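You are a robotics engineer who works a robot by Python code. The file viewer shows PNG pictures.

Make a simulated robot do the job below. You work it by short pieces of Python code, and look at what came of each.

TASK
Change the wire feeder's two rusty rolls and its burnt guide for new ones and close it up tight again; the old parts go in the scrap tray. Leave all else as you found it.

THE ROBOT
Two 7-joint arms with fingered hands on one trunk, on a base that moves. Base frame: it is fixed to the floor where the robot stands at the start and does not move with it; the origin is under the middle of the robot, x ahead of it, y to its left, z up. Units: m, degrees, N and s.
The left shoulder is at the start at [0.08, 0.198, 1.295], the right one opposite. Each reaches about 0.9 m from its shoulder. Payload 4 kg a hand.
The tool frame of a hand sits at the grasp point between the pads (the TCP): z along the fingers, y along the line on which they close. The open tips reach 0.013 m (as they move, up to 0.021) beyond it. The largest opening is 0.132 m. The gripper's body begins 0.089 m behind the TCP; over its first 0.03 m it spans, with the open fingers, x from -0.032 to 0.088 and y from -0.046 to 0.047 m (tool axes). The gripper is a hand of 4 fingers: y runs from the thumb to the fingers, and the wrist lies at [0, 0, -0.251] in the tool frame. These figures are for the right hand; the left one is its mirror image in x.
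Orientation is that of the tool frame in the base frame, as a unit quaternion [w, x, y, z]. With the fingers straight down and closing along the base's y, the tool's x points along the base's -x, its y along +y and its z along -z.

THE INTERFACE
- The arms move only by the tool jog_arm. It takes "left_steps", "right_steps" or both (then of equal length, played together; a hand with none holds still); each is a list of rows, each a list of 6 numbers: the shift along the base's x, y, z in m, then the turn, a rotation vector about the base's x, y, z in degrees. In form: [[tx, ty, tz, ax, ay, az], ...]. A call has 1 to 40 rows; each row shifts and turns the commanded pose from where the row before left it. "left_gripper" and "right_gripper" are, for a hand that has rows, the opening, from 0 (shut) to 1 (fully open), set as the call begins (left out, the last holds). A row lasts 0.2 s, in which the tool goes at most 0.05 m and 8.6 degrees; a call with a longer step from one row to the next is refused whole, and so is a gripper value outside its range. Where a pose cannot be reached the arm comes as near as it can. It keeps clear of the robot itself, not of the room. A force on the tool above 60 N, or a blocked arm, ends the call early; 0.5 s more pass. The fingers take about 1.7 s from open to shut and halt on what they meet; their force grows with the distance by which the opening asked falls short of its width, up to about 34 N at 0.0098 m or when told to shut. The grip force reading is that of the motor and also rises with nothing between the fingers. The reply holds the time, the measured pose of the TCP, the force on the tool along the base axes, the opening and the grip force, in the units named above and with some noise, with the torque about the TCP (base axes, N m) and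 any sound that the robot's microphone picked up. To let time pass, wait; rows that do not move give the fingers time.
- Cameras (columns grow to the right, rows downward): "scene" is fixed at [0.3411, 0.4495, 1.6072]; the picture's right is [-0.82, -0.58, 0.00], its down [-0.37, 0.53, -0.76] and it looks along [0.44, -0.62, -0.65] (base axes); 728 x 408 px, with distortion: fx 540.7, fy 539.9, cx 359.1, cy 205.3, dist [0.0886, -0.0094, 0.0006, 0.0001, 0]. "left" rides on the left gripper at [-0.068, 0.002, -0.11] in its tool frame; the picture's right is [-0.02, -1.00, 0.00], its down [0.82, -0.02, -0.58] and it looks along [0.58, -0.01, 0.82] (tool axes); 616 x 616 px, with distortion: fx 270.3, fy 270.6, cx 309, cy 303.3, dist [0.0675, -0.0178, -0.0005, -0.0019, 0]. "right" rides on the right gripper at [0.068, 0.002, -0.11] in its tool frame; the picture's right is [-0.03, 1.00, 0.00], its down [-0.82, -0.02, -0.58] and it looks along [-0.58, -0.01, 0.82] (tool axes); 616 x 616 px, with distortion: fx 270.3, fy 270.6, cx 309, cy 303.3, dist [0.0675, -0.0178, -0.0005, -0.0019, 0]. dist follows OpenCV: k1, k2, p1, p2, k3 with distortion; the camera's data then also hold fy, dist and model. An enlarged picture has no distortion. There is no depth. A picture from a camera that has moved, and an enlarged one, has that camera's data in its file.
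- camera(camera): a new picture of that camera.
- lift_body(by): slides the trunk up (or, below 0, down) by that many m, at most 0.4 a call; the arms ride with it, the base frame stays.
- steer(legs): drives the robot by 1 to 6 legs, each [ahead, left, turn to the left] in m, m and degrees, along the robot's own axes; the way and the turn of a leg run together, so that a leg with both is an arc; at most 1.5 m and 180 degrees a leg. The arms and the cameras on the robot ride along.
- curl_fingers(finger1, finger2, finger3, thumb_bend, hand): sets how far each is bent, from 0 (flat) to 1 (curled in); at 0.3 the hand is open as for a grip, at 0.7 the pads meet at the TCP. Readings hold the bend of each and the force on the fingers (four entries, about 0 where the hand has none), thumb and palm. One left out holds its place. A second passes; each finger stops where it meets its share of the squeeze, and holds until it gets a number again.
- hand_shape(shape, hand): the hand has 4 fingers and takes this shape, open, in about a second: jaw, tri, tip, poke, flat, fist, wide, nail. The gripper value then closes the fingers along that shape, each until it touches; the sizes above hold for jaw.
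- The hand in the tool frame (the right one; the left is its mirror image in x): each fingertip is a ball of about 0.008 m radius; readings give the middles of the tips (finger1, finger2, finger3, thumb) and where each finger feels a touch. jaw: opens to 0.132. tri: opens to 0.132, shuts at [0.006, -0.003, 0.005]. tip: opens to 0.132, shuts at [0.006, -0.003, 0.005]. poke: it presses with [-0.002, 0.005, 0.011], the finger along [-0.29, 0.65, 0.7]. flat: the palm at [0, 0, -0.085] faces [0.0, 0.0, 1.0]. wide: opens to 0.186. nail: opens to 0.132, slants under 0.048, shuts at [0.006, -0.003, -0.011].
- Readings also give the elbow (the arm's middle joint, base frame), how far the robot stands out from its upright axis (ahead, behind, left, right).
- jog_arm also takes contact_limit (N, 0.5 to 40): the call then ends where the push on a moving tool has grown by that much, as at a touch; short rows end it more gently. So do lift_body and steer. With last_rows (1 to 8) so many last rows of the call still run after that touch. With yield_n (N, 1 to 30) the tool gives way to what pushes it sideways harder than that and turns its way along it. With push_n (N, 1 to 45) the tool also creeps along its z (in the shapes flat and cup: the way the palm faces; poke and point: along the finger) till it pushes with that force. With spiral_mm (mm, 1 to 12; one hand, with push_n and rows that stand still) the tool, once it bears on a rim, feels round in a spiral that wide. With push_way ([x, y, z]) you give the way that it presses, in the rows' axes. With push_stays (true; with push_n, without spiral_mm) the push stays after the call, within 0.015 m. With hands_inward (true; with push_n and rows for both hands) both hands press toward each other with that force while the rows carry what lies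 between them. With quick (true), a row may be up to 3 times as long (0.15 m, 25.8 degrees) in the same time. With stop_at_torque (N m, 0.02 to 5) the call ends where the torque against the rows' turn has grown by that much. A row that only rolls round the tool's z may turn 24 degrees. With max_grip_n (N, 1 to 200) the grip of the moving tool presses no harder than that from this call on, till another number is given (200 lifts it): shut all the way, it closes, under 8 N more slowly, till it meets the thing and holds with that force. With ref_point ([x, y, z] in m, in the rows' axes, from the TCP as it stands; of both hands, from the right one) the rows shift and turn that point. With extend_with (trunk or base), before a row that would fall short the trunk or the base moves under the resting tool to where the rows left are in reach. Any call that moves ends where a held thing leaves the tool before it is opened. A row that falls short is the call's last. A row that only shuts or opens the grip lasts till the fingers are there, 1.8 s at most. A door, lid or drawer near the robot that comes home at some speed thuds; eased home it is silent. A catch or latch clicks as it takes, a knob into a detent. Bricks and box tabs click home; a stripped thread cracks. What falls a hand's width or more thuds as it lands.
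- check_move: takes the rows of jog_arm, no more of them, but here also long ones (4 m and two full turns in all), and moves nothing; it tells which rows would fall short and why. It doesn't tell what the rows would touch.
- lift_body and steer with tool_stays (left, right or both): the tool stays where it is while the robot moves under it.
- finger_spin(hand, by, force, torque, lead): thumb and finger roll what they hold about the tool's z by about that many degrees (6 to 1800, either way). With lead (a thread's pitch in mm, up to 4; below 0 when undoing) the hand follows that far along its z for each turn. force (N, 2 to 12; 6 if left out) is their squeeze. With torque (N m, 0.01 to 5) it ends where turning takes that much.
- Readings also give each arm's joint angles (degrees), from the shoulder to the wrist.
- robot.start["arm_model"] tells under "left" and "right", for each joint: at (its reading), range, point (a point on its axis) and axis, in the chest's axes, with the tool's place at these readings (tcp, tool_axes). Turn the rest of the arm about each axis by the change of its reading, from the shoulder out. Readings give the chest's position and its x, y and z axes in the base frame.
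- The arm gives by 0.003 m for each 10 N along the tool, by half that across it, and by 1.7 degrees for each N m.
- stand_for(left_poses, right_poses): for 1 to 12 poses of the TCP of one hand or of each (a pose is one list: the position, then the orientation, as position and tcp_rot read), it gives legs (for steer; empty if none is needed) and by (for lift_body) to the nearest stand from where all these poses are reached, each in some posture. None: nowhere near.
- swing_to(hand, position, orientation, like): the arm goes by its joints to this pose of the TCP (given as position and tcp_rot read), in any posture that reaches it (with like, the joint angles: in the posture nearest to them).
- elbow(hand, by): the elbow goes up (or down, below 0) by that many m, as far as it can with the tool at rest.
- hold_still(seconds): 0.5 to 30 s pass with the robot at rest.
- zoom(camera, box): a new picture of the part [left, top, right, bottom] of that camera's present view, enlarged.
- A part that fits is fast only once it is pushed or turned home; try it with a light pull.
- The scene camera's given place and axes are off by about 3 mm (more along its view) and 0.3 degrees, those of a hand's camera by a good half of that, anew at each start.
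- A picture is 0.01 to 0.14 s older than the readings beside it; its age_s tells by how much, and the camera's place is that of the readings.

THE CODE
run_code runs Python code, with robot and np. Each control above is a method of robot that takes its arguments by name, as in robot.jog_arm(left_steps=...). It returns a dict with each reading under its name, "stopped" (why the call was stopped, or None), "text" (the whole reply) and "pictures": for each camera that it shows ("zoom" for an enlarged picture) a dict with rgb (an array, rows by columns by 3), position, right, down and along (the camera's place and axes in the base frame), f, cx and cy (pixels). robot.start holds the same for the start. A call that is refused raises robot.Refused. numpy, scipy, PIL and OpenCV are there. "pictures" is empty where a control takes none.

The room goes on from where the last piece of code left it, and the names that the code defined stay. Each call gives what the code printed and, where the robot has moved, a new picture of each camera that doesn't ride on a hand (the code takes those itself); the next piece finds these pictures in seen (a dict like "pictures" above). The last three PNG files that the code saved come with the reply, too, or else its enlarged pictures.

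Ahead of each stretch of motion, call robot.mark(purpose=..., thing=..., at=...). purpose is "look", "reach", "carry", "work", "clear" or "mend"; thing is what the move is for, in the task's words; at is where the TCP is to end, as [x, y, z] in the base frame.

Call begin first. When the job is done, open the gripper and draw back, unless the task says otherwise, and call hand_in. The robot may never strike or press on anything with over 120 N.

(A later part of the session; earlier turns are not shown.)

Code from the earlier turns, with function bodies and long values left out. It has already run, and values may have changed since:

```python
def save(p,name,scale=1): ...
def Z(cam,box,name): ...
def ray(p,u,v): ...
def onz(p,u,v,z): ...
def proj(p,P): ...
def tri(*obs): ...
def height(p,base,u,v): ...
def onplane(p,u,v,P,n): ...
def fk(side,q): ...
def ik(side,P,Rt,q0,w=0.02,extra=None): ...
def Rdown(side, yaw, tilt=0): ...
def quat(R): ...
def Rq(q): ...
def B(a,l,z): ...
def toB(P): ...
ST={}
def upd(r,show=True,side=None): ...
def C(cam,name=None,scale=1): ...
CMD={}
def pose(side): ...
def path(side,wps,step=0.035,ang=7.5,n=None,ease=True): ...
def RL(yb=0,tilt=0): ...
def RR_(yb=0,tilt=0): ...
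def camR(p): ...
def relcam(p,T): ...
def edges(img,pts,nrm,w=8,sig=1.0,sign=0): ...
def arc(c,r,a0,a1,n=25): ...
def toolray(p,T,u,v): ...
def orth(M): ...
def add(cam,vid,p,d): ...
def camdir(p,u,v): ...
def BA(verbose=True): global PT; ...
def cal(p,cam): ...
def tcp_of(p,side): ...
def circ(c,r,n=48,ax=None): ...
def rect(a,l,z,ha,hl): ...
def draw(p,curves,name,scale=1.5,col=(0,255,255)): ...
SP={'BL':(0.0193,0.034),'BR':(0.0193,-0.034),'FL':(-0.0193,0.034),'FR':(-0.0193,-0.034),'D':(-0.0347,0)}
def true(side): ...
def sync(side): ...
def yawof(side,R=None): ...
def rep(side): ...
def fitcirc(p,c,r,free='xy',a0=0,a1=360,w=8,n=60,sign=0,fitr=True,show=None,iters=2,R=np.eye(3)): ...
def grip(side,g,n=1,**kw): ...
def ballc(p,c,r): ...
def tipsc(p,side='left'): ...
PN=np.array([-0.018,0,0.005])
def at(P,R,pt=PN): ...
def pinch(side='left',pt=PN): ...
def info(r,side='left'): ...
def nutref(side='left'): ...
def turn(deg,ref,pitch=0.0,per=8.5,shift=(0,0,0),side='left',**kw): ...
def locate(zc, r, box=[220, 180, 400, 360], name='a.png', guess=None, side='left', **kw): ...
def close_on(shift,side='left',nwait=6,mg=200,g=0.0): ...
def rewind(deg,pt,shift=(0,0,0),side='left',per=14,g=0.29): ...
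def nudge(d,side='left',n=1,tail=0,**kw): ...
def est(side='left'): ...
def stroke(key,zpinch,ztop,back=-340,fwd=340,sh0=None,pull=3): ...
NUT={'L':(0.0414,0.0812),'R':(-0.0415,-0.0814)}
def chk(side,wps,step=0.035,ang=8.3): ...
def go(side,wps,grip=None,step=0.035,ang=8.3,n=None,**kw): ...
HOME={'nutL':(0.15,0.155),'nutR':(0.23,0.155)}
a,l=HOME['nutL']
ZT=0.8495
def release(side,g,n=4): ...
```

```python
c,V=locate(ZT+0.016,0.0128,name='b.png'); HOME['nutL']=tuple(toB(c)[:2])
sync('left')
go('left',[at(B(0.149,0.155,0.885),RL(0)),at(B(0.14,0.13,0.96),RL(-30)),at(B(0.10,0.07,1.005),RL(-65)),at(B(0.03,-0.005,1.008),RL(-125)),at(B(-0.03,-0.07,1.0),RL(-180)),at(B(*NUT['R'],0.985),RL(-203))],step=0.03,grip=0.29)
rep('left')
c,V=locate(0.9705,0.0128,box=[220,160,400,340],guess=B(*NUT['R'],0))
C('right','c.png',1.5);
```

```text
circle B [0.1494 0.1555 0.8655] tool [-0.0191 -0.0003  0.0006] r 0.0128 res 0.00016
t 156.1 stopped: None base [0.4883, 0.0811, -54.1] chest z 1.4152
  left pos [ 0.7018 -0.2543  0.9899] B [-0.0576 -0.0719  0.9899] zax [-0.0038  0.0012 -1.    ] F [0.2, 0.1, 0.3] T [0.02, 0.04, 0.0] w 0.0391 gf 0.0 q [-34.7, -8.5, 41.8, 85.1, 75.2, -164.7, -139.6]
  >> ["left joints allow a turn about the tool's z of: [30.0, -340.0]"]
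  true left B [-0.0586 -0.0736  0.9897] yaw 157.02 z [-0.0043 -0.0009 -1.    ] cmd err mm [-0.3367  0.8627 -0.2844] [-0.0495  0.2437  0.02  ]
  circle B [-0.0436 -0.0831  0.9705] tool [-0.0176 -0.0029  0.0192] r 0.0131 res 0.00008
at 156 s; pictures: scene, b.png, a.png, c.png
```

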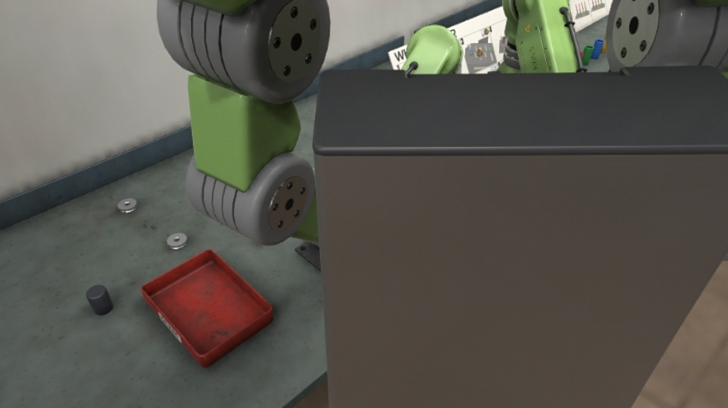

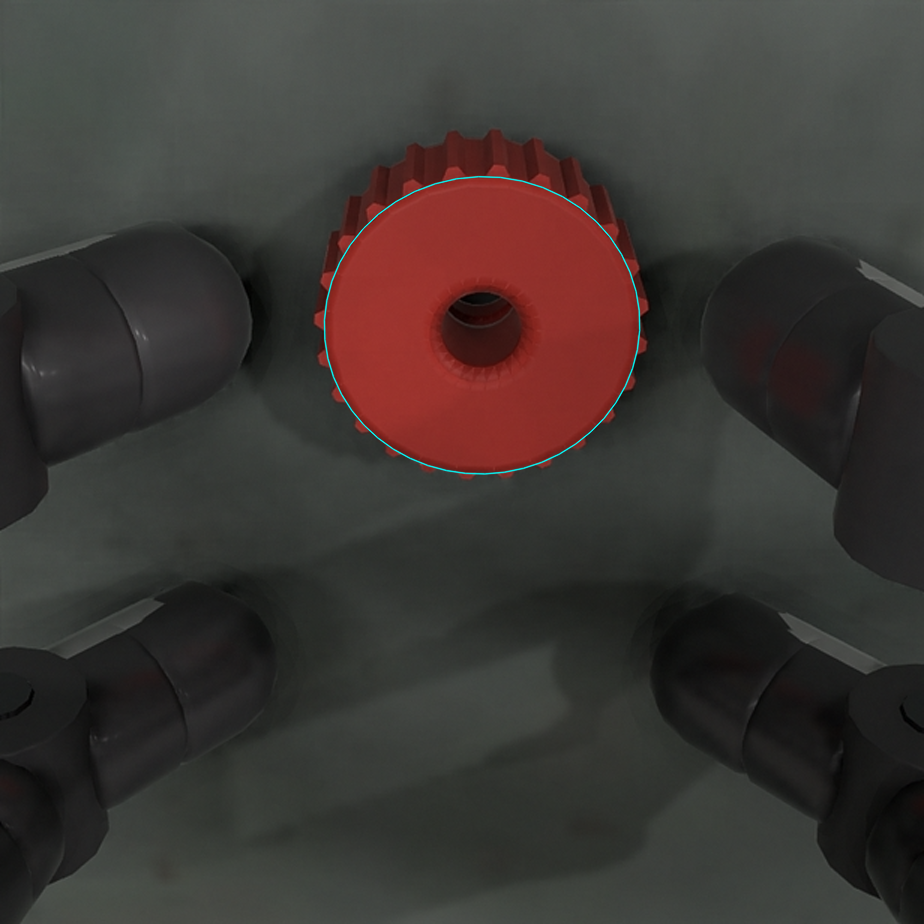

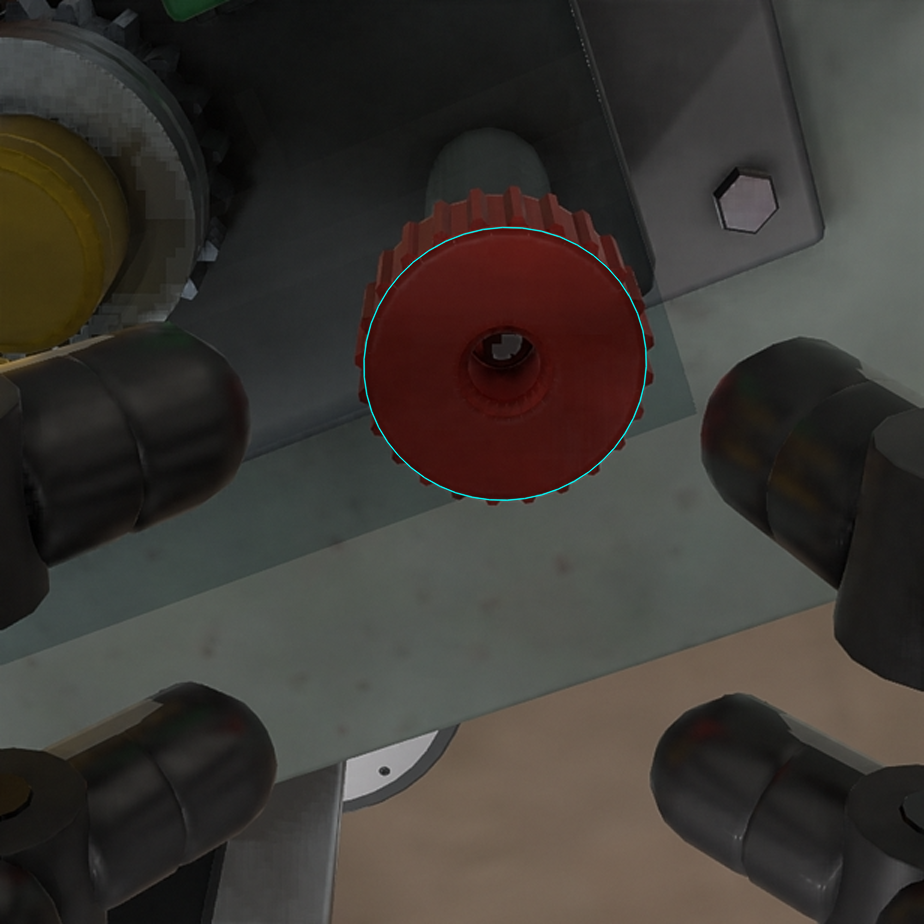

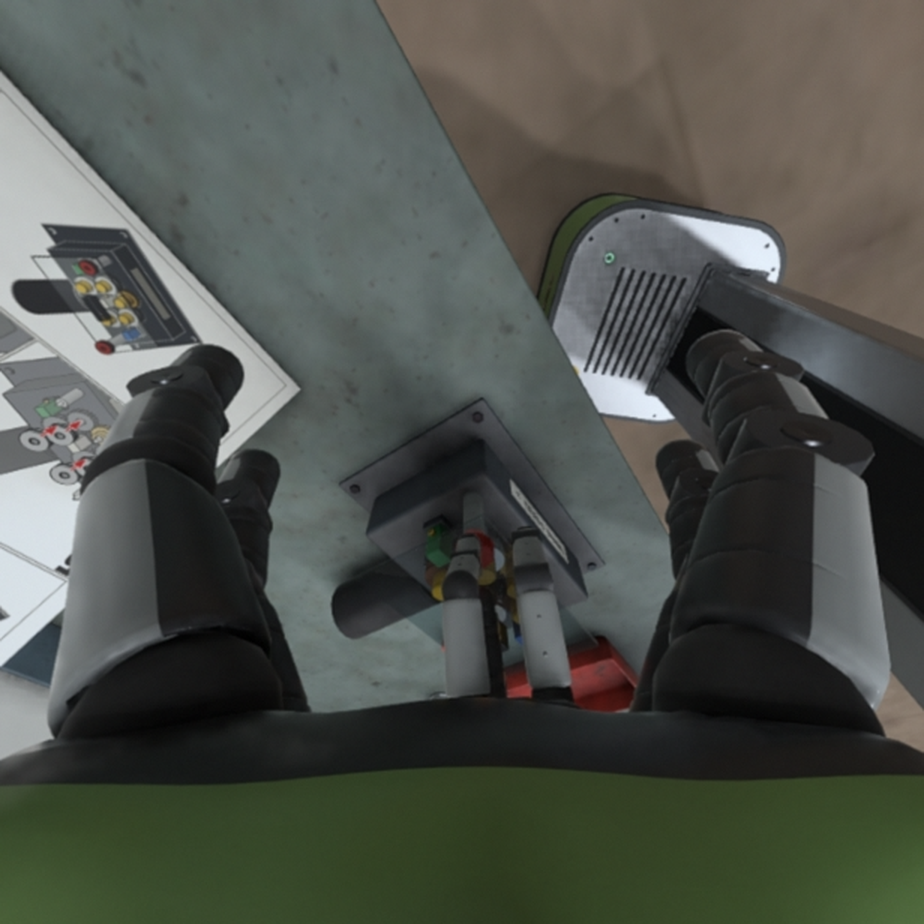

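```python
NUT['R']=(-0.0433,-0.0829)
go('left',[at(B(*NUT['R'],0.9652),RL(-212))],step=0.008,ang=4)
def grip_nut(key,zpinch,ztop):
    ctr=B(*NUT[key],zpinch)
    c,V=locate(ztop,0.0128); P,R=tcp_of(V,'left'); t=R.T@(c-P)
    P,R=est(); t2=R.T@(ctr-P); print('  by readings',t2)
    d=np.array([(2*t[0]+t2[0])/3+0.018,t[1],t2[2]-0.005])*0.7; print('  corr',d)
    assert np.linalg.norm(d)<0.005
    close_on(R@d,nwait=9)
    c,V=locate(ztop,0.0128); P,R=tcp_of(V,'left'); t=R.T@(c-P)
    ref=nutref(); P,R=est(); ref[0]=np.clip((2*t[0]+(R.T@(ctr-P))[0])/3,-0.02,-0.016); print('  ref',ref)
    assert ST['left_finger forces'][0]>15
    return ref
ref=grip_nut('R',0.9652,0.9705)
robot.mark(purpose='work',thing='right cover nut',at=list(B(*NUT['R'],0.975)))
r=turn(340,ref,0.001)
Z('left',[220,180,400,360],'b.png'); W=Z('right',[275,335,355,415],'c.png')
```

```text
t 157.2 stopped: None base [0.4883, 0.0811, -54.1] chest z 1.4152
  left pos [ 0.7002 -0.2526  0.9713] B [-0.0595 -0.0706  0.9713] zax [-0.003   0.0033 -1.    ] F [-0.1, 0.2, -0.4] T [0.01, -0.01, 0.03] w 0.0391 gf 0.1 q [-34.8, -4.6, 31.7, 90.2, 72.0, -161.4, -151.5]
  >> ["left joints allow a turn about the tool's z of: [20.0, -350.0]"]
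  circle B [-0.0447 -0.0822  0.9705] tool [-0.0179 -0.0006  0.0015] r 0.0132 res 0.00011
  by readings [-0.0199 -0.0012  0.0064]
  corr [-0.0004 -0.0005  0.001 ]
t 159.6 stopped: None base [0.4883, 0.0811, -54.1] chest z 1.4152
  left pos [ 0.6998 -0.2534  0.9709] B [-0.0598 -0.0714  0.9709] zax [-0.003   0.0033 -1.    ] F [-0.2, 2.5, 0.1] T [0.05, -0.04, 0.01] w 0.016 gf 16.1 q [-34.9, -4.4, 31.3, 90.3, 71.7, -161.1, -151.6]
  w 0.016 gf 16.1 ff [15.9, 0.1, 0.0, 0.1, 14.0, 0.0] bend [0.65, 0.71, 0.72, 0.63] meanF [0.0, 0.63, 1.39] F [-0.2, 2.5, 0.1] T [0.05, -0.04, 0.01]
  tips [[-0.0177, 0.0179, 0.0038], [0.0185, 0.0062, 0.0044], [0.0178, -0.0043, 0.0038], [-0.0182, -0.0175, 0.0045]] touch [[-0.0191, 0.0133, 0.005], None, None, [-0.0183, -0.0132, 0.0045]]
  circle B [-0.0436 -0.0826  0.9705] tool [-0.0193 -0.0003 -0.0003] r 0.0131 res 0.00008
  ref [-0.0195  0.0002  0.005 ]
t 168.0 stopped: None base [0.4883, 0.0811, -54.1] chest z 1.407
  left pos [ 0.7039 -0.2482  0.9709] B [-0.0567 -0.0656  0.9709] zax [ 0.0055  0.0013 -1.    ] F [-1.8, 5.2, -0.2] T [-0.01, 0.0, 0.01] w 0.0159 gf 34.2 q [-34.3, -32.3, 90.1, 42.0, 43.1, -124.3, 159.6]
  >> ["left joints allow a turn about the tool's z of: [360.0, -10.0]"]
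  w 0.0159 gf 34.2 ff [33.0, 0.0, 0.0, 0.1, 31.8, 0.0] bend [0.65, 0.72, 0.72, 0.63] meanF None F [-1.8, 5.2, -0.2] T [-0.01, 0.0, 0.01]
  tips [[-0.0189, 0.0177, 0.0036], [0.0174, 0.004, 0.0039], [0.0182, -0.0041, 0.0031], [-0.019, -0.0174, 0.0038]] touch [[-0.0188, 0.0121, 0.0036], None, None, [-0.0204, -0.0122, 0.004]]
  ref at [-0.0433 -0.0822  0.9652] yaw 128.31011620783062
at 168 s; pictures: scene, a.png, b.png, c.png
```

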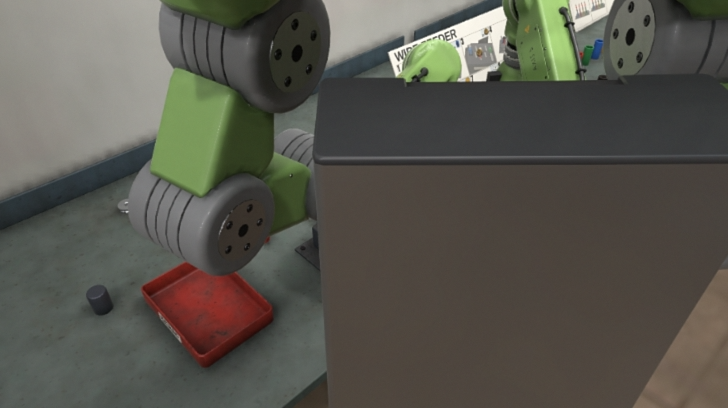

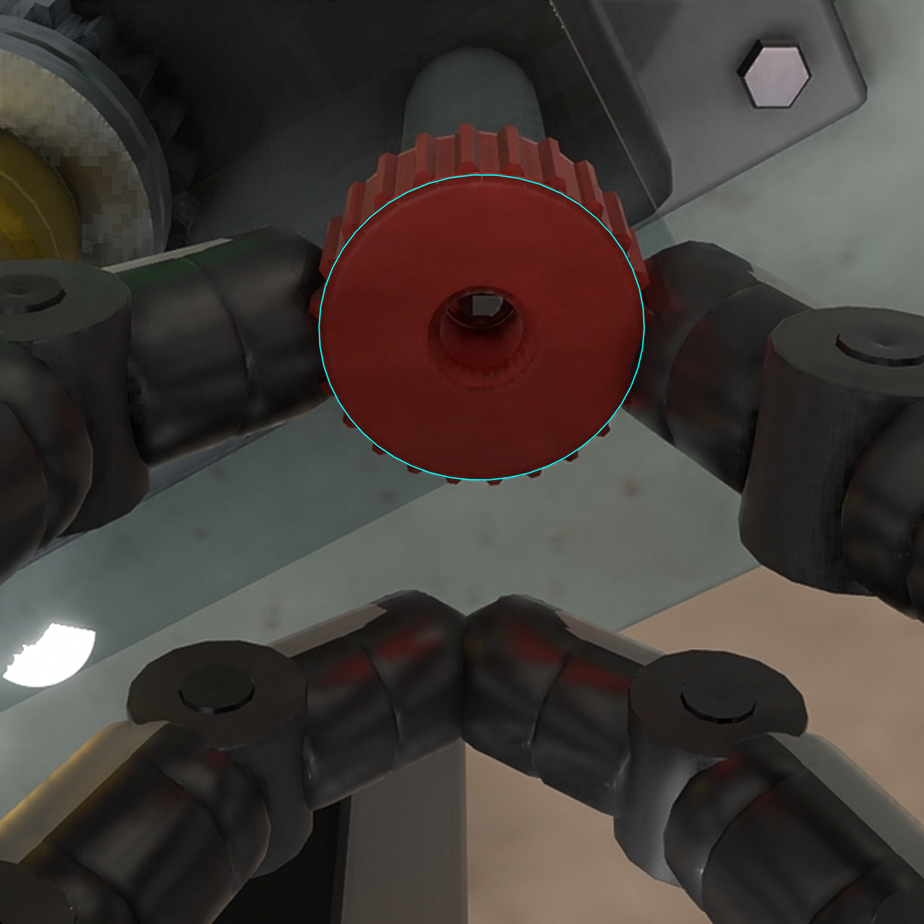

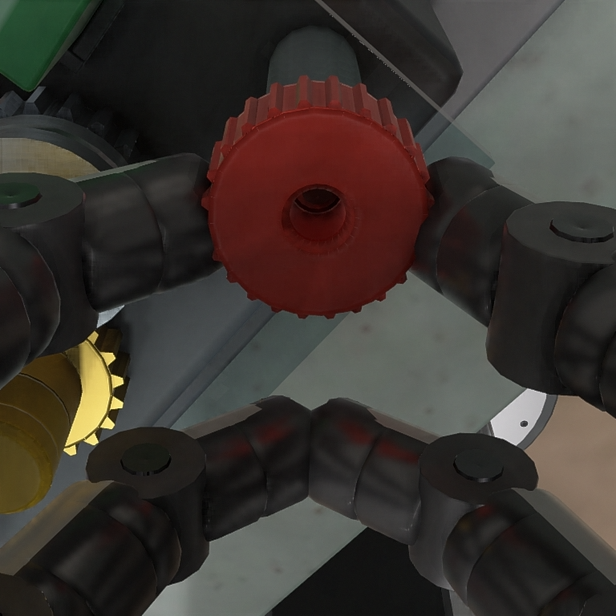

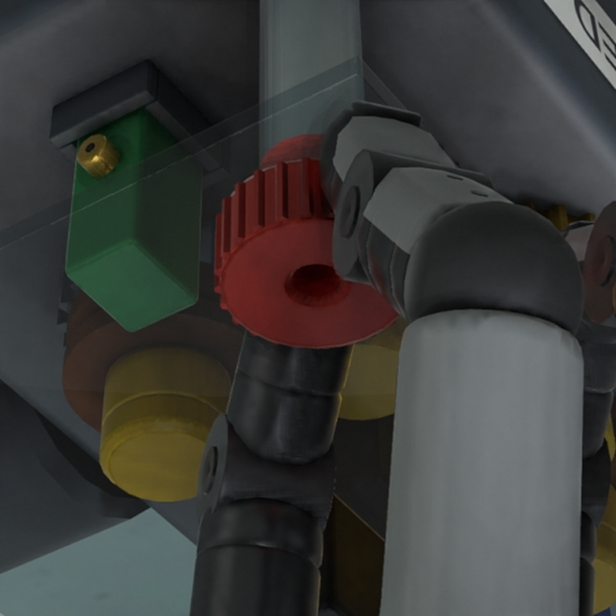

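```python
import io,contextlib
def quiet(f,*a,**k):
    with contextlib.redirect_stdout(io.StringIO()): return f(*a,**k)
def regrip(key,zpinch,ztop,back):
    P,R=est(); F=np.array(ST['left_ft_force'])
    sh=B(*NUT[key],zpinch)-(P+R@PN)+F*np.array([0.0002,0.0002,0.0003])
    assert np.linalg.norm(sh)<0.007,sh
    r=rewind(back,PN,shift=sh); assert not r['stopped'],r['stopped']
    return grip_nut(key,zpinch,ztop)
for k in range(1,7):
    zp=0.9647+0.00094*k; zt_=0.9705+0.00094*k
    ref=quiet(regrip,'R',zp,zt_,-340)
    r=quiet(turn,340,ref,0.0,push_n=3,push_way=[0,0,1])
    p=toB(pinch()); print(k,'ref',ref,'pinch',p,'F',r['left_ft_force'],'T',r['left_ft_torque'],'q7',r['left_joint angles'][6],r['stopped'],'yaw',yawof('left'))
    if r['stopped'] or p[2]>zp+0.006 or r['left_ft_force'][2]>-1.2 or np.linalg.norm(r['left_ft_force'])>15: break
Z('left',[220,180,400,360],'b.png'); W=Z('right',[275,335,355,415],'c.png')
```

```text
Traceback (most recent call last):
  File "code51", line 12, in <module>
    ref=quiet(regrip,'R',zp,zt_,-340)
  File "code51", line 3, in quiet
    with contextlib.redirect_stdout(io.StringIO()): return f(*a,**k)
                                                           ~^^^^^^^^
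  File "code51", line 8, in regrip
    r=rewind(back,PN,shift=sh); assert not r['stopped'],r['stopped']
                                       ^^^^^^^^^^^^^^^^
AssertionError: stopped in row 13 (left hand): the force on the tool passed its limit at 65 N (the readings are from after the stop); the commanded pose is now the measured one
at 173 s; hardest force stop 65 N; pictures: scene
```

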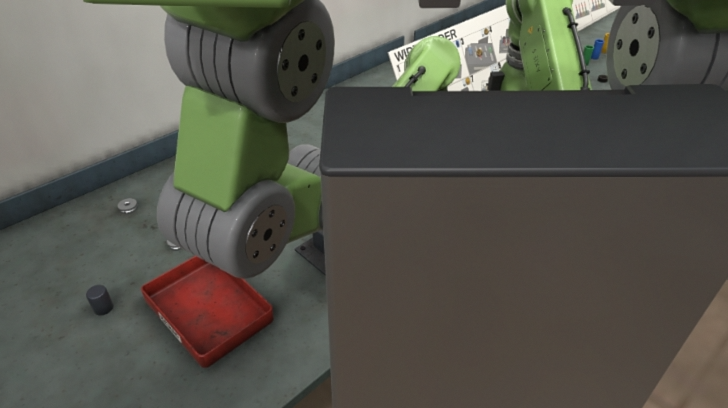

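```python
print(ST['text'])
print(toB(pinch()),yawof('left'))
C('left','a.png',1.5); W=Z('right',[255,315,395,455],'c.png'); C('right','b.png',1.5);
```

```text
time: 173.3
left_position: [0.6922, -0.2618, 0.9701]
left_tcp_rot: [-0.005, 0.993, 0.116, -0.032]
left_ft_force: [-20.6, 10.9, 2.7]
left_ft_torque: [0.23, 0.3, 1.01]
left_grip_width: 0.0503
left_finger_force: 0.0
left_shape: tip
left_bend: [0.55, 0.54, 0.55, 0.55]
left_finger forces: [0.0, 0.8, 23.3, 0.1, 0.0, 0.1]
left_fingertips: [[-0.018, 0.032, 0.0055], [0.0172, 0.034, 0.005], [0.0186, -0.0322, 0.0056], [-0.0188, -0.0328, 0.0057]]
left_touch: [-, [0.0212, 0.0293, 0.0106], [0.0225, -0.0336, 0.0147], -]
left_joint angles: [-32.7, -23.8, 77.1, 52.0, 53.7, -133.8, 61.0]
left_elbow: [0.6967, 0.0419, 1.1705]
right_position: [0.605, -0.382, 1.0568]
right_tcp_rot: [0.003, -0.394, 0.919, -0.002]
right_ft_force: [-0.2, 0.1, -0.2]
right_ft_torque: [-0.01, -0.01, -0.01]
right_grip_width: 0.1319
right_finger_force: 0.0
right_shape: jaw
right_bend: [0.3, 0.3, 0.3, 0.3]
right_finger forces: [0.0, 0.1, 0.1, 0.0, 0.0, 0.1]
right_fingertips: [[0.0185, 0.0739, 0.0044], [-0.018, 0.0739, 0.0053], [-0.0181, -0.0734, 0.0047], [0.019, -0.0744, 0.0059]]
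right_joint angles: [-4.2, -29.2, 87.9, 59.4, 106.5, 163.3, -80.1]
right_elbow: [0.4256, -0.161, 1.1962]
left joints allow a turn about the tool's z of: [250.0, -120.0]
trunk travel left (down, up): [-0.808, 0.032]
robot x, y, heading: [0.4872, 0.08, -54.4]
stands out: [0.53, 0.275, 0.311, 0.275]
chest position: [0.4806, 0.0803, 1.3986]
chest axes: [[0.5825, -0.8128, 0.0026], [0.8128, 0.5825, 0.0026], [-0.0036, 0.0006, 1.0]]
stops so far: 1, the hardest at 65 N
stopped in row 13 (left hand): the force on the tool passed its limit at 65 N (the readings are from after the stop); the commanded pose is now the measured one
[-0.0821 -0.0884  0.9642] 24.12349352132288
at 173 s; pictures: a.png, c.png, b.png
```

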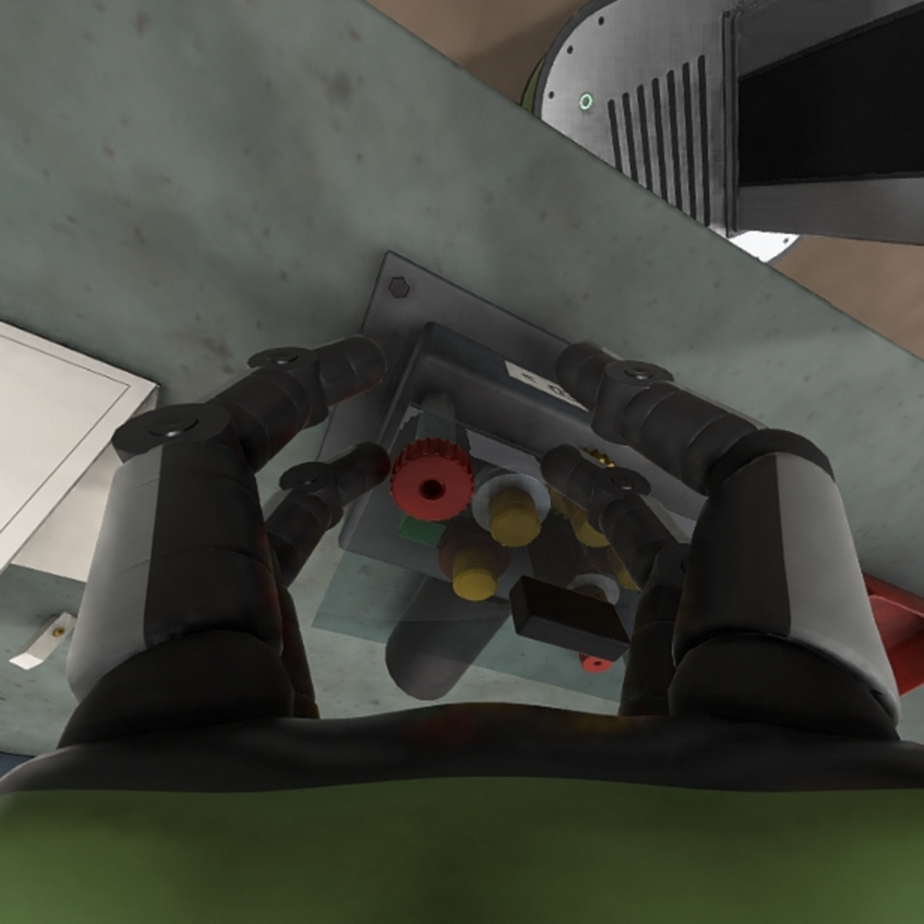

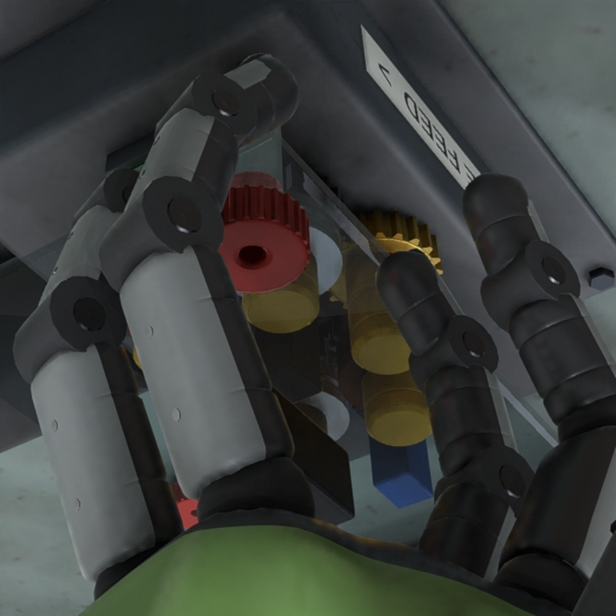

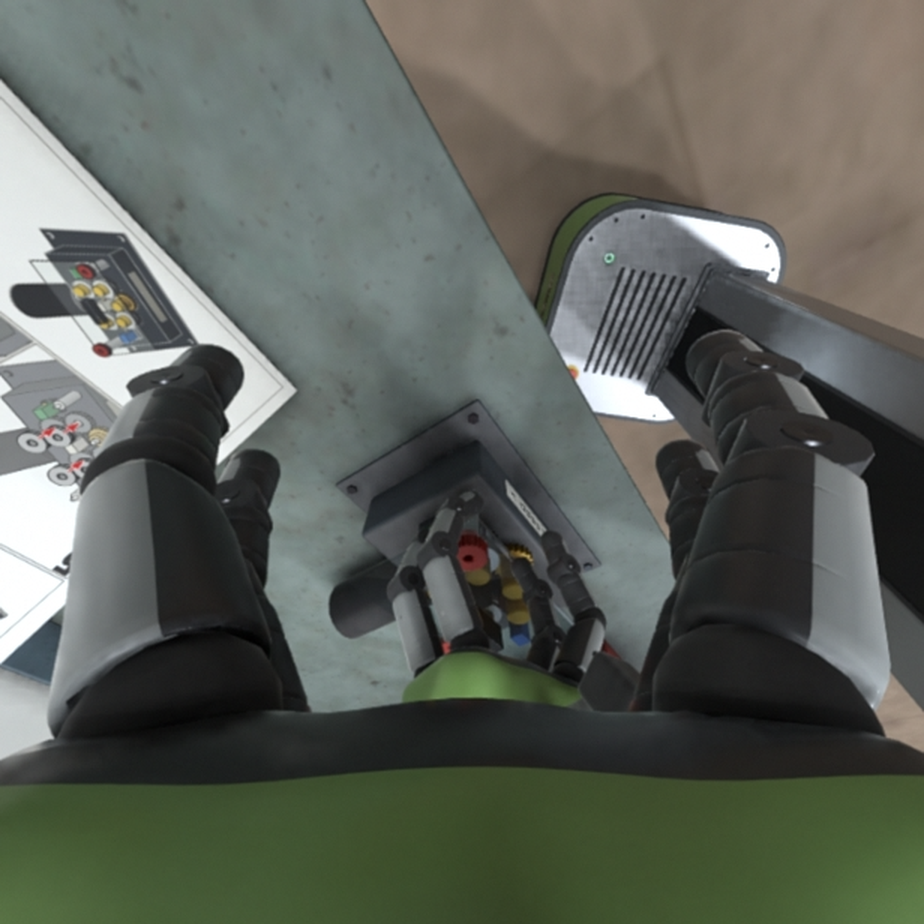

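```python
sync('left'); P,R=CMD['left']
robot.mark(purpose='mend',thing='right cover nut',at=list(at(B(*NUT['R'],0.992),RL(24))[0]))
go('left',[(P+[-0.007,0.001,0.003],R),(P+[-0.008,0.0,0.026],RL(24)),at(B(-0.055,-0.083,0.995),RL(10))],step=0.01,ang=4,contact_limit=15)
info(ST); rep('left')
La=C('left'); Lc=cal(La,'left')
cur=[rect(0,0,0.9555,0.058,0.098),rect(0,0,0.9755,0.007,0.025),circ(B(*NUT['R'],0.9715),0.013),circ(B(*NUT['L'],0.965),0.003)]+[circ(B(*SP[k],0.9462),0.0105) for k in SP]
draw(Lc,cur,'a.png')
W=Z('right',[255,315,395,455],'c.png'); draw(cal(W,'right'),cur,'c.png')
```

```text
t 176.3 stopped: None base [0.4872, 0.08, -54.4] chest z 1.399
  left pos [ 0.7277 -0.2694  1.0015] B [-0.0294 -0.082   1.0015] zax [ 0.0079 -0.0042 -1.    ] F [0.4, 0.1, -0.7] T [0.02, 0.0, 0.02] w 0.0497 gf 0.0 q [-31.2, -22.2, 79.5, 52.7, 54.2, -141.3, 47.7]
  >> ["left joints allow a turn about the tool's z of: [240.0, -130.0]", 'stops so far: 1, the hardest at 65 N']
  w 0.0497 gf 0.0 ff [0.1, 0.0, 0.0, 0.1, 0.1, 0.1] bend [0.55, 0.55, 0.55, 0.55] meanF None F [0.4, 0.1, -0.7] T [0.02, 0.0, 0.02]
  tips [[-0.018, 0.032, 0.0055], [0.0177, 0.0327, 0.0057], [0.0186, -0.0322, 0.0056], [-0.0188, -0.0328, 0.0057]] touch None
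  true left B [-0.0304 -0.0821  1.0012] yaw 8.05 z [ 0.009  -0.008  -0.9999] cmd err mm [ 6.3593 -3.4873  1.2268] [-0.452  -0.522  -1.9502]
at 176 s; pictures: scene, a.png, c.png
```

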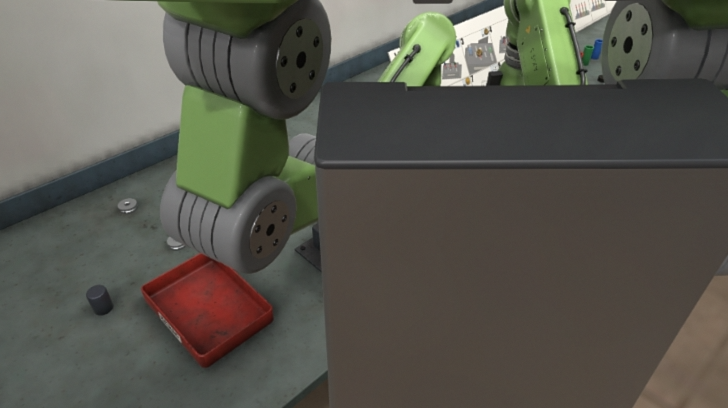

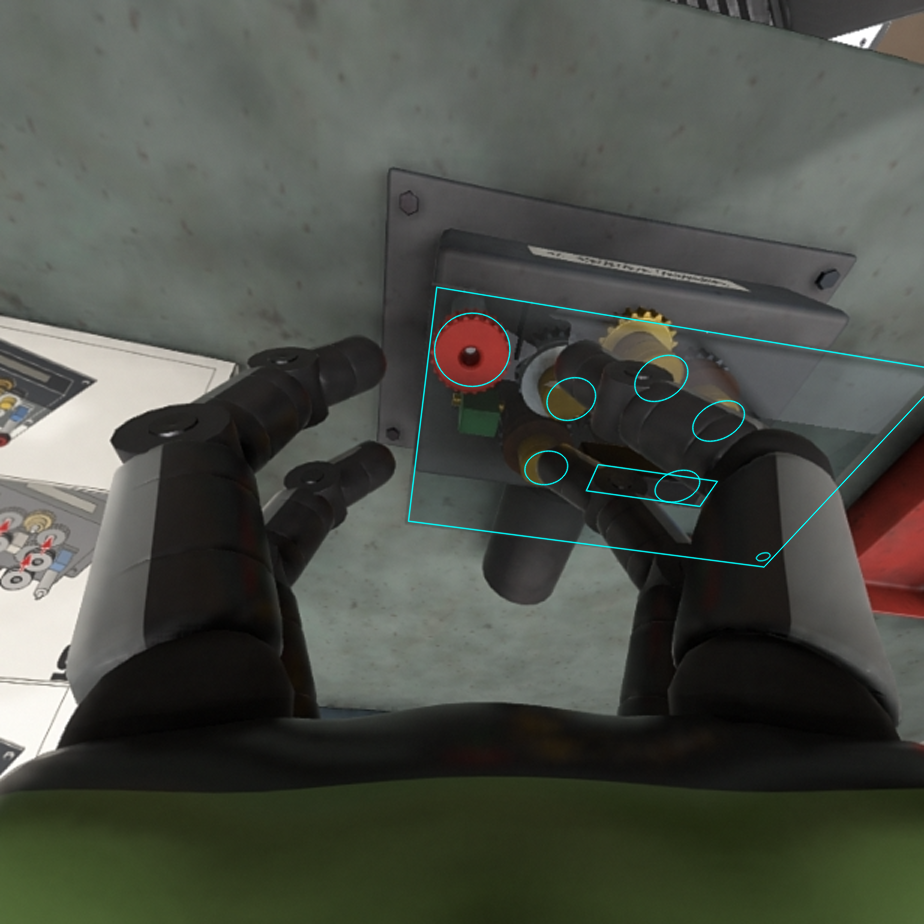

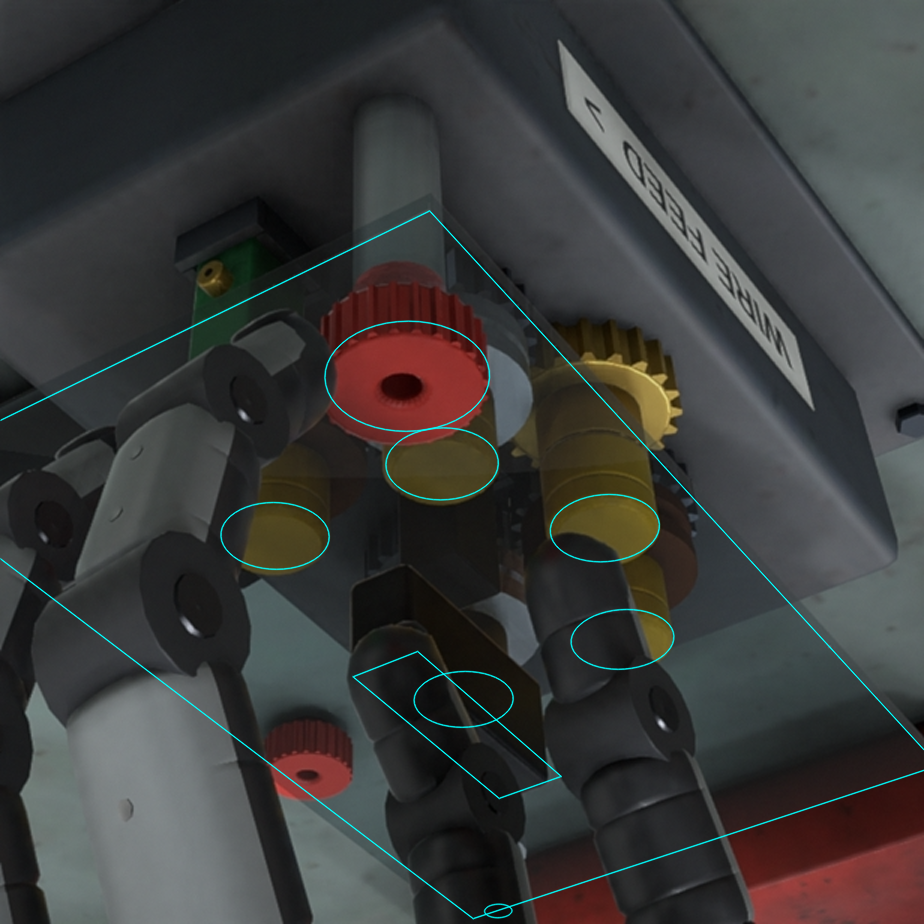

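```python
r=upd(robot.curl_fingers(hand='left',finger2=1.0,finger3=1.0,finger1=0.57,thumb_bend=0.57),False); info(r); print(r['text'].split('\n')[-3:])
La=C('left','a.png',1.5); W=Z('right',[215,335,395,515],'c.png')
```

```text
w 0.0476 gf 0.2 ff [0.0, 0.0, 0.1, 0.1, 0.0, 0.0] bend [0.56, 0.74, 0.73, 0.56] meanF [-0.24, 0.17, 0.13] F [0.1, 0.9, -0.6] T [0.05, 0.01, 0.01]
  tips [[-0.0186, 0.0307, 0.0048], [0.018, 0.0053, -0.0029], [0.0176, -0.0048, -0.0028], [-0.0191, -0.0309, 0.0045]] touch None
['chest position: [0.4871, 0.0771, 1.399]', 'chest axes: [[0.5824, -0.8129, -0.0016], [0.8129, 0.5824, 0.0004], [0.0006, -0.0016, 1.0]]', 'stops so far: 1, the hardest at 65 N']
at 178 s; pictures: scene, a.png, c.png
```

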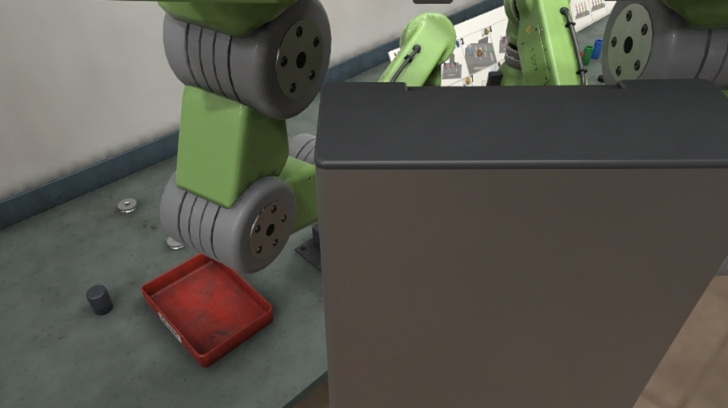

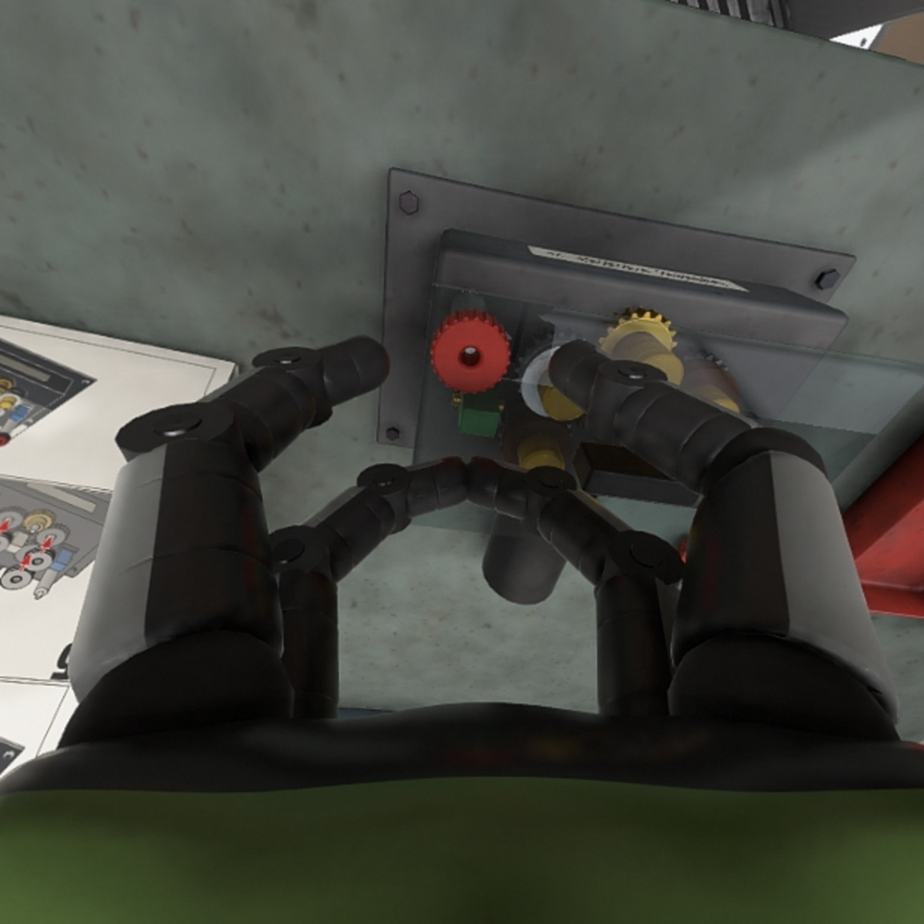

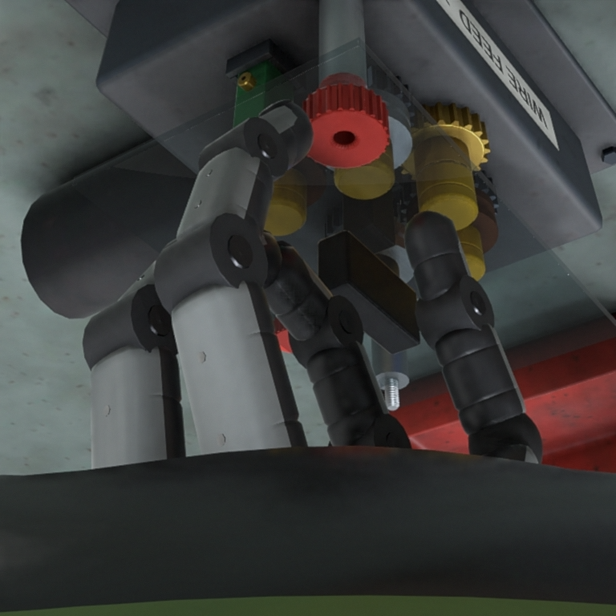

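```python
sync('left')
NUT['R']=(-0.0428,-0.0825)
robot.mark(purpose='reach',thing='right cover nut',at=list(at(B(*NUT['R'],0.967),RL(-212))[0]))
wps=[at(B(*NUT['R'],0.995-0.012*k/6),RL(8-220*k/6)) for k in range(1,7)]
go('left',wps)
c,V=locate(0.9722,0.0128,box=[220,160,400,340],guess=B(*NUT['R'],0))
P,R=tcp_of(V,'left'); t=R.T@(c-P); d=R@np.array([t[0]+0.018,t[1],0]); P,R=est(); d[2]=0.967-(P+R@PN)[2]; print(d)
nudge(d*[0.8,0.8,1],n=3,contact_limit=6)
c,V=locate(0.9722,0.0128); print(toB(pinch()))
def pinchf(b=0.7,pair='near',side='left',show=True):
    kw=dict(finger1=b,thumb_bend=b) if pair=='near' else dict(finger2=b,finger3=b)
    r=upd(robot.curl_fingers(hand=side,**kw),False)
    if show: print('  t',r['time'],r['stopped']); info(r,side)
    return r
pinchf(0.7)
c,V=locate(0.9722,0.0128,name='b.png')
```

```text
t 183.7 stopped: None base [0.4872, 0.08, -54.4] chest z 1.4158
  left pos [ 0.7027 -0.2552  0.9885] B [-0.0566 -0.0727  0.9885] zax [-0.003   0.0033 -1.    ] F [0.9, 0.0, -0.2] T [0.03, -0.01, 0.0] w 0.0474 gf 0.0 q [-34.2, -13.9, 52.1, 77.0, 66.3, -155.0, -157.7]
  >> ["left joints allow a turn about the tool's z of: [20.0, -350.0]", 'stops so far: 1, the hardest at 65 N']
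  circle B [-0.0424 -0.0829  0.9722] tool [-0.0175 -0.0018  0.0152] r 0.0130 res 0.00011
[-0.0015 -0.001  -0.0159]
t 184.7 stopped: None base [0.4872, 0.08, -54.4] chest z 1.4158
  left pos [ 0.7017 -0.2563  0.9736] B [-0.0574 -0.0739  0.9736] zax [-0.0041  0.0059 -1.    ] F [0.5, 0.0, 0.9] T [0.02, 0.0, -0.02] w 0.0474 gf 0.0 q [-34.4, -12.2, 47.6, 78.5, 63.1, -151.4, -160.6]
  >> ["left joints allow a turn about the tool's z of: [20.0, -350.0]", 'stops so far: 1, the hardest at 65 N']
  circle B [-0.0436 -0.0827  0.9722] tool [-0.0165 -0.0001  0.0025] r 0.0131 res 0.00009
[-0.0422 -0.0833  0.9697]
  t 185.9 None
  w 0.021 gf 20.5 ff [15.3, 0.1, 0.0, 0.0, 26.0, 0.0] bend [0.58, 0.74, 0.74, 0.7] meanF [-3.41, -4.63, 1.22] F [-7.9, -10.9, 1.5] T [0.03, -0.09, -0.19]
  tips [[-0.0179, 0.0248, 0.0096], [0.0176, 0.0048, -0.0037], [0.0176, -0.0048, -0.0028], [-0.0169, -0.0094, 0.0072]] touch [[-0.0188, 0.022, 0.0118], None, None, [-0.0164, -0.006, 0.0076]]
  circle B [-0.0455 -0.0893  0.9722] tool [-0.019   0.0005  0.0028] r 0.0132 res 0.00051
at 186 s; pictures: scene, a.png, b.png
```

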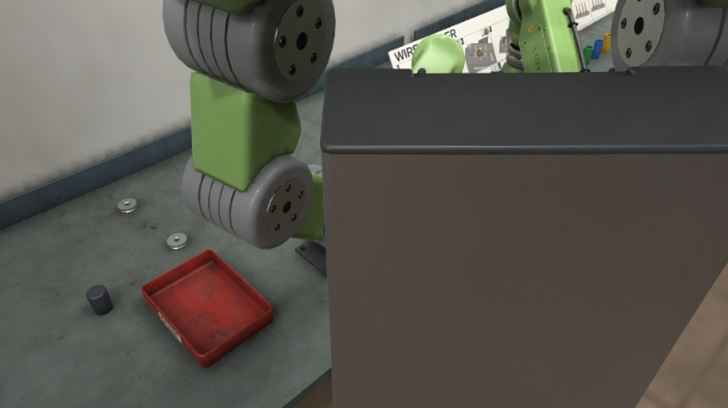

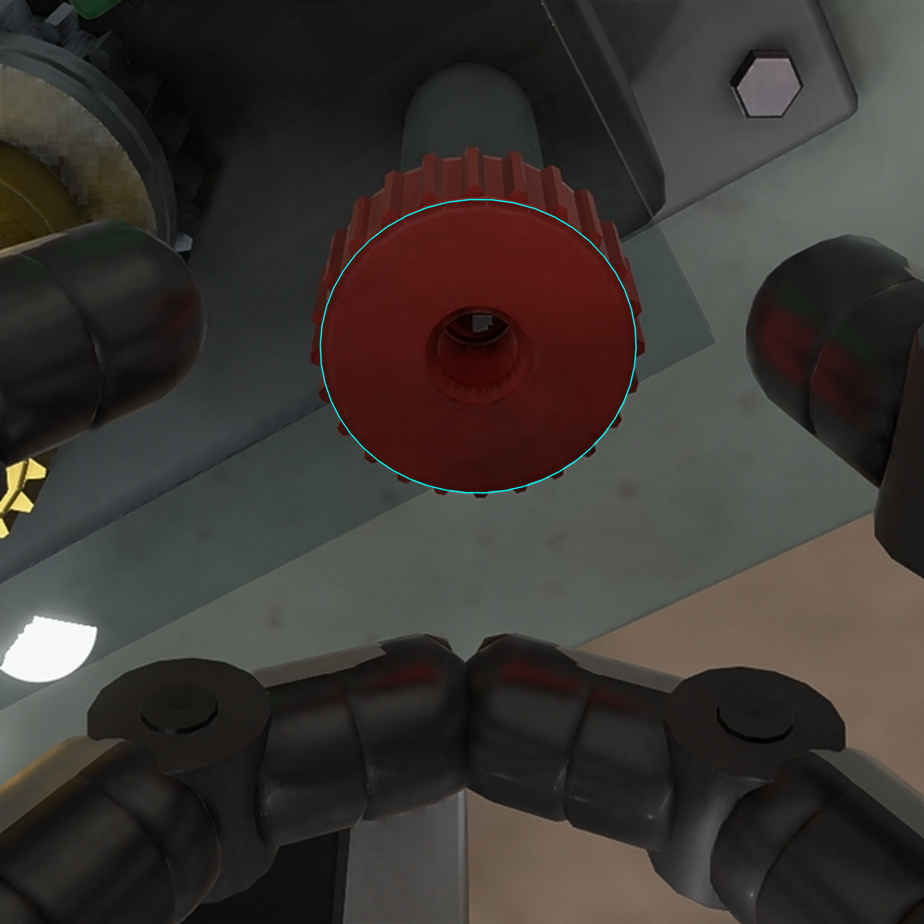

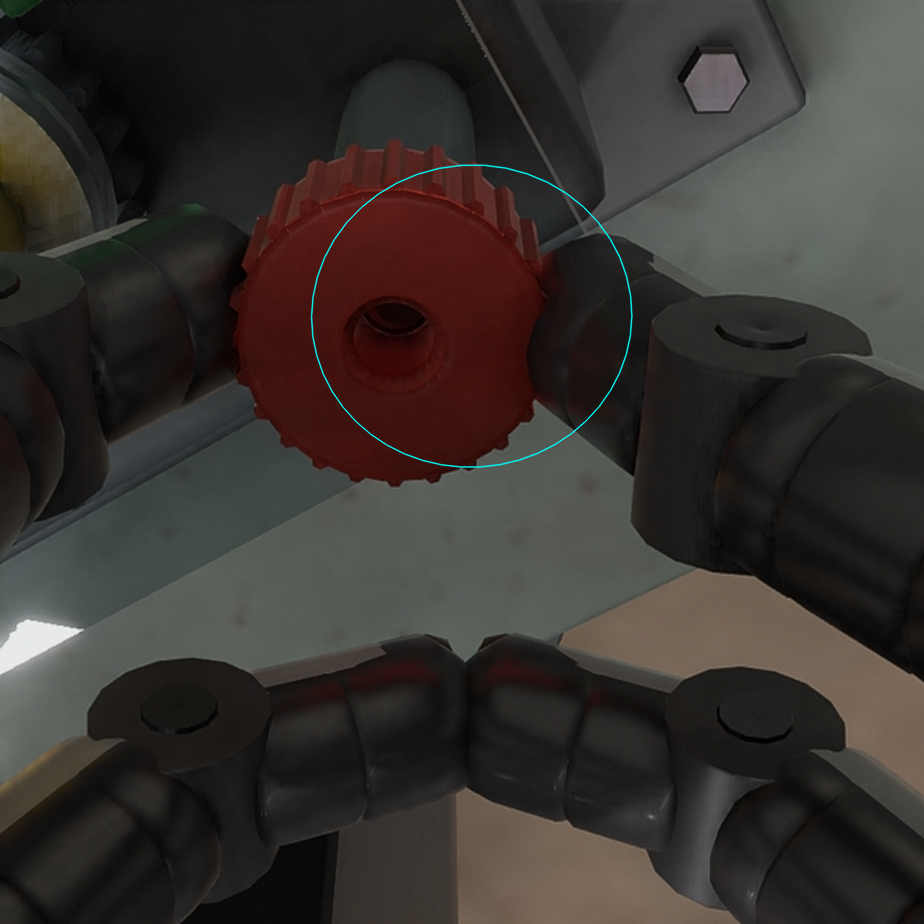

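```python
def bend(y): return 0.3+0.4*(0.0742-y)/0.0662
print(bend(0.0186),bend(0.027))
pinchf(0.6)
c,V=locate(0.9722,0.0128)
pinchf(0.637)
c,V=locate(0.9722,0.0128,name='b.png')
```

```text
0.63595166163142 0.5851963746223565
  t 187.2 None
  w 0.0354 gf 0.0 ff [0.0, 0.1, 0.0, 0.0, 0.0, 0.0] bend [0.6, 0.74, 0.74, 0.59] meanF [-1.45, -2.41, 0.22] F [0.5, -0.2, 0.4] T [-0.01, 0.0, 0.0]
  tips [[-0.0182, 0.0256, 0.005], [0.0176, 0.0048, -0.0037], [0.0176, -0.0048, -0.0028], [-0.0182, -0.0246, 0.0051]] touch None
  circle B [-0.0427 -0.0829  0.9722] tool [-0.0175 -0.0004  0.0005] r 0.0129 res 0.00014
  t 189.0 None
  w 0.0238 gf 2.4 ff [2.1, 0.0, 0.0, 0.1, 2.1, 0.0] bend [0.64, 0.74, 0.74, 0.61] meanF [-0.33, -0.22, 0.14] F [0.0, -0.2, -0.2] T [0.01, 0.03, -0.01]
  tips [[-0.0182, 0.0191, 0.0033], [0.0176, 0.0048, -0.0037], [0.0176, -0.0048, -0.0028], [-0.0182, -0.0205, 0.0042]] touch [[-0.0185, 0.0118, 0.0044], None, None, [-0.0183, -0.0135, 0.0039]]
  circle B [-0.0429 -0.0841  0.9722] tool [-0.017 -0.001 -0.   ] r 0.0130 res 0.00007
at 189 s; pictures: scene, a.png, b.png
```

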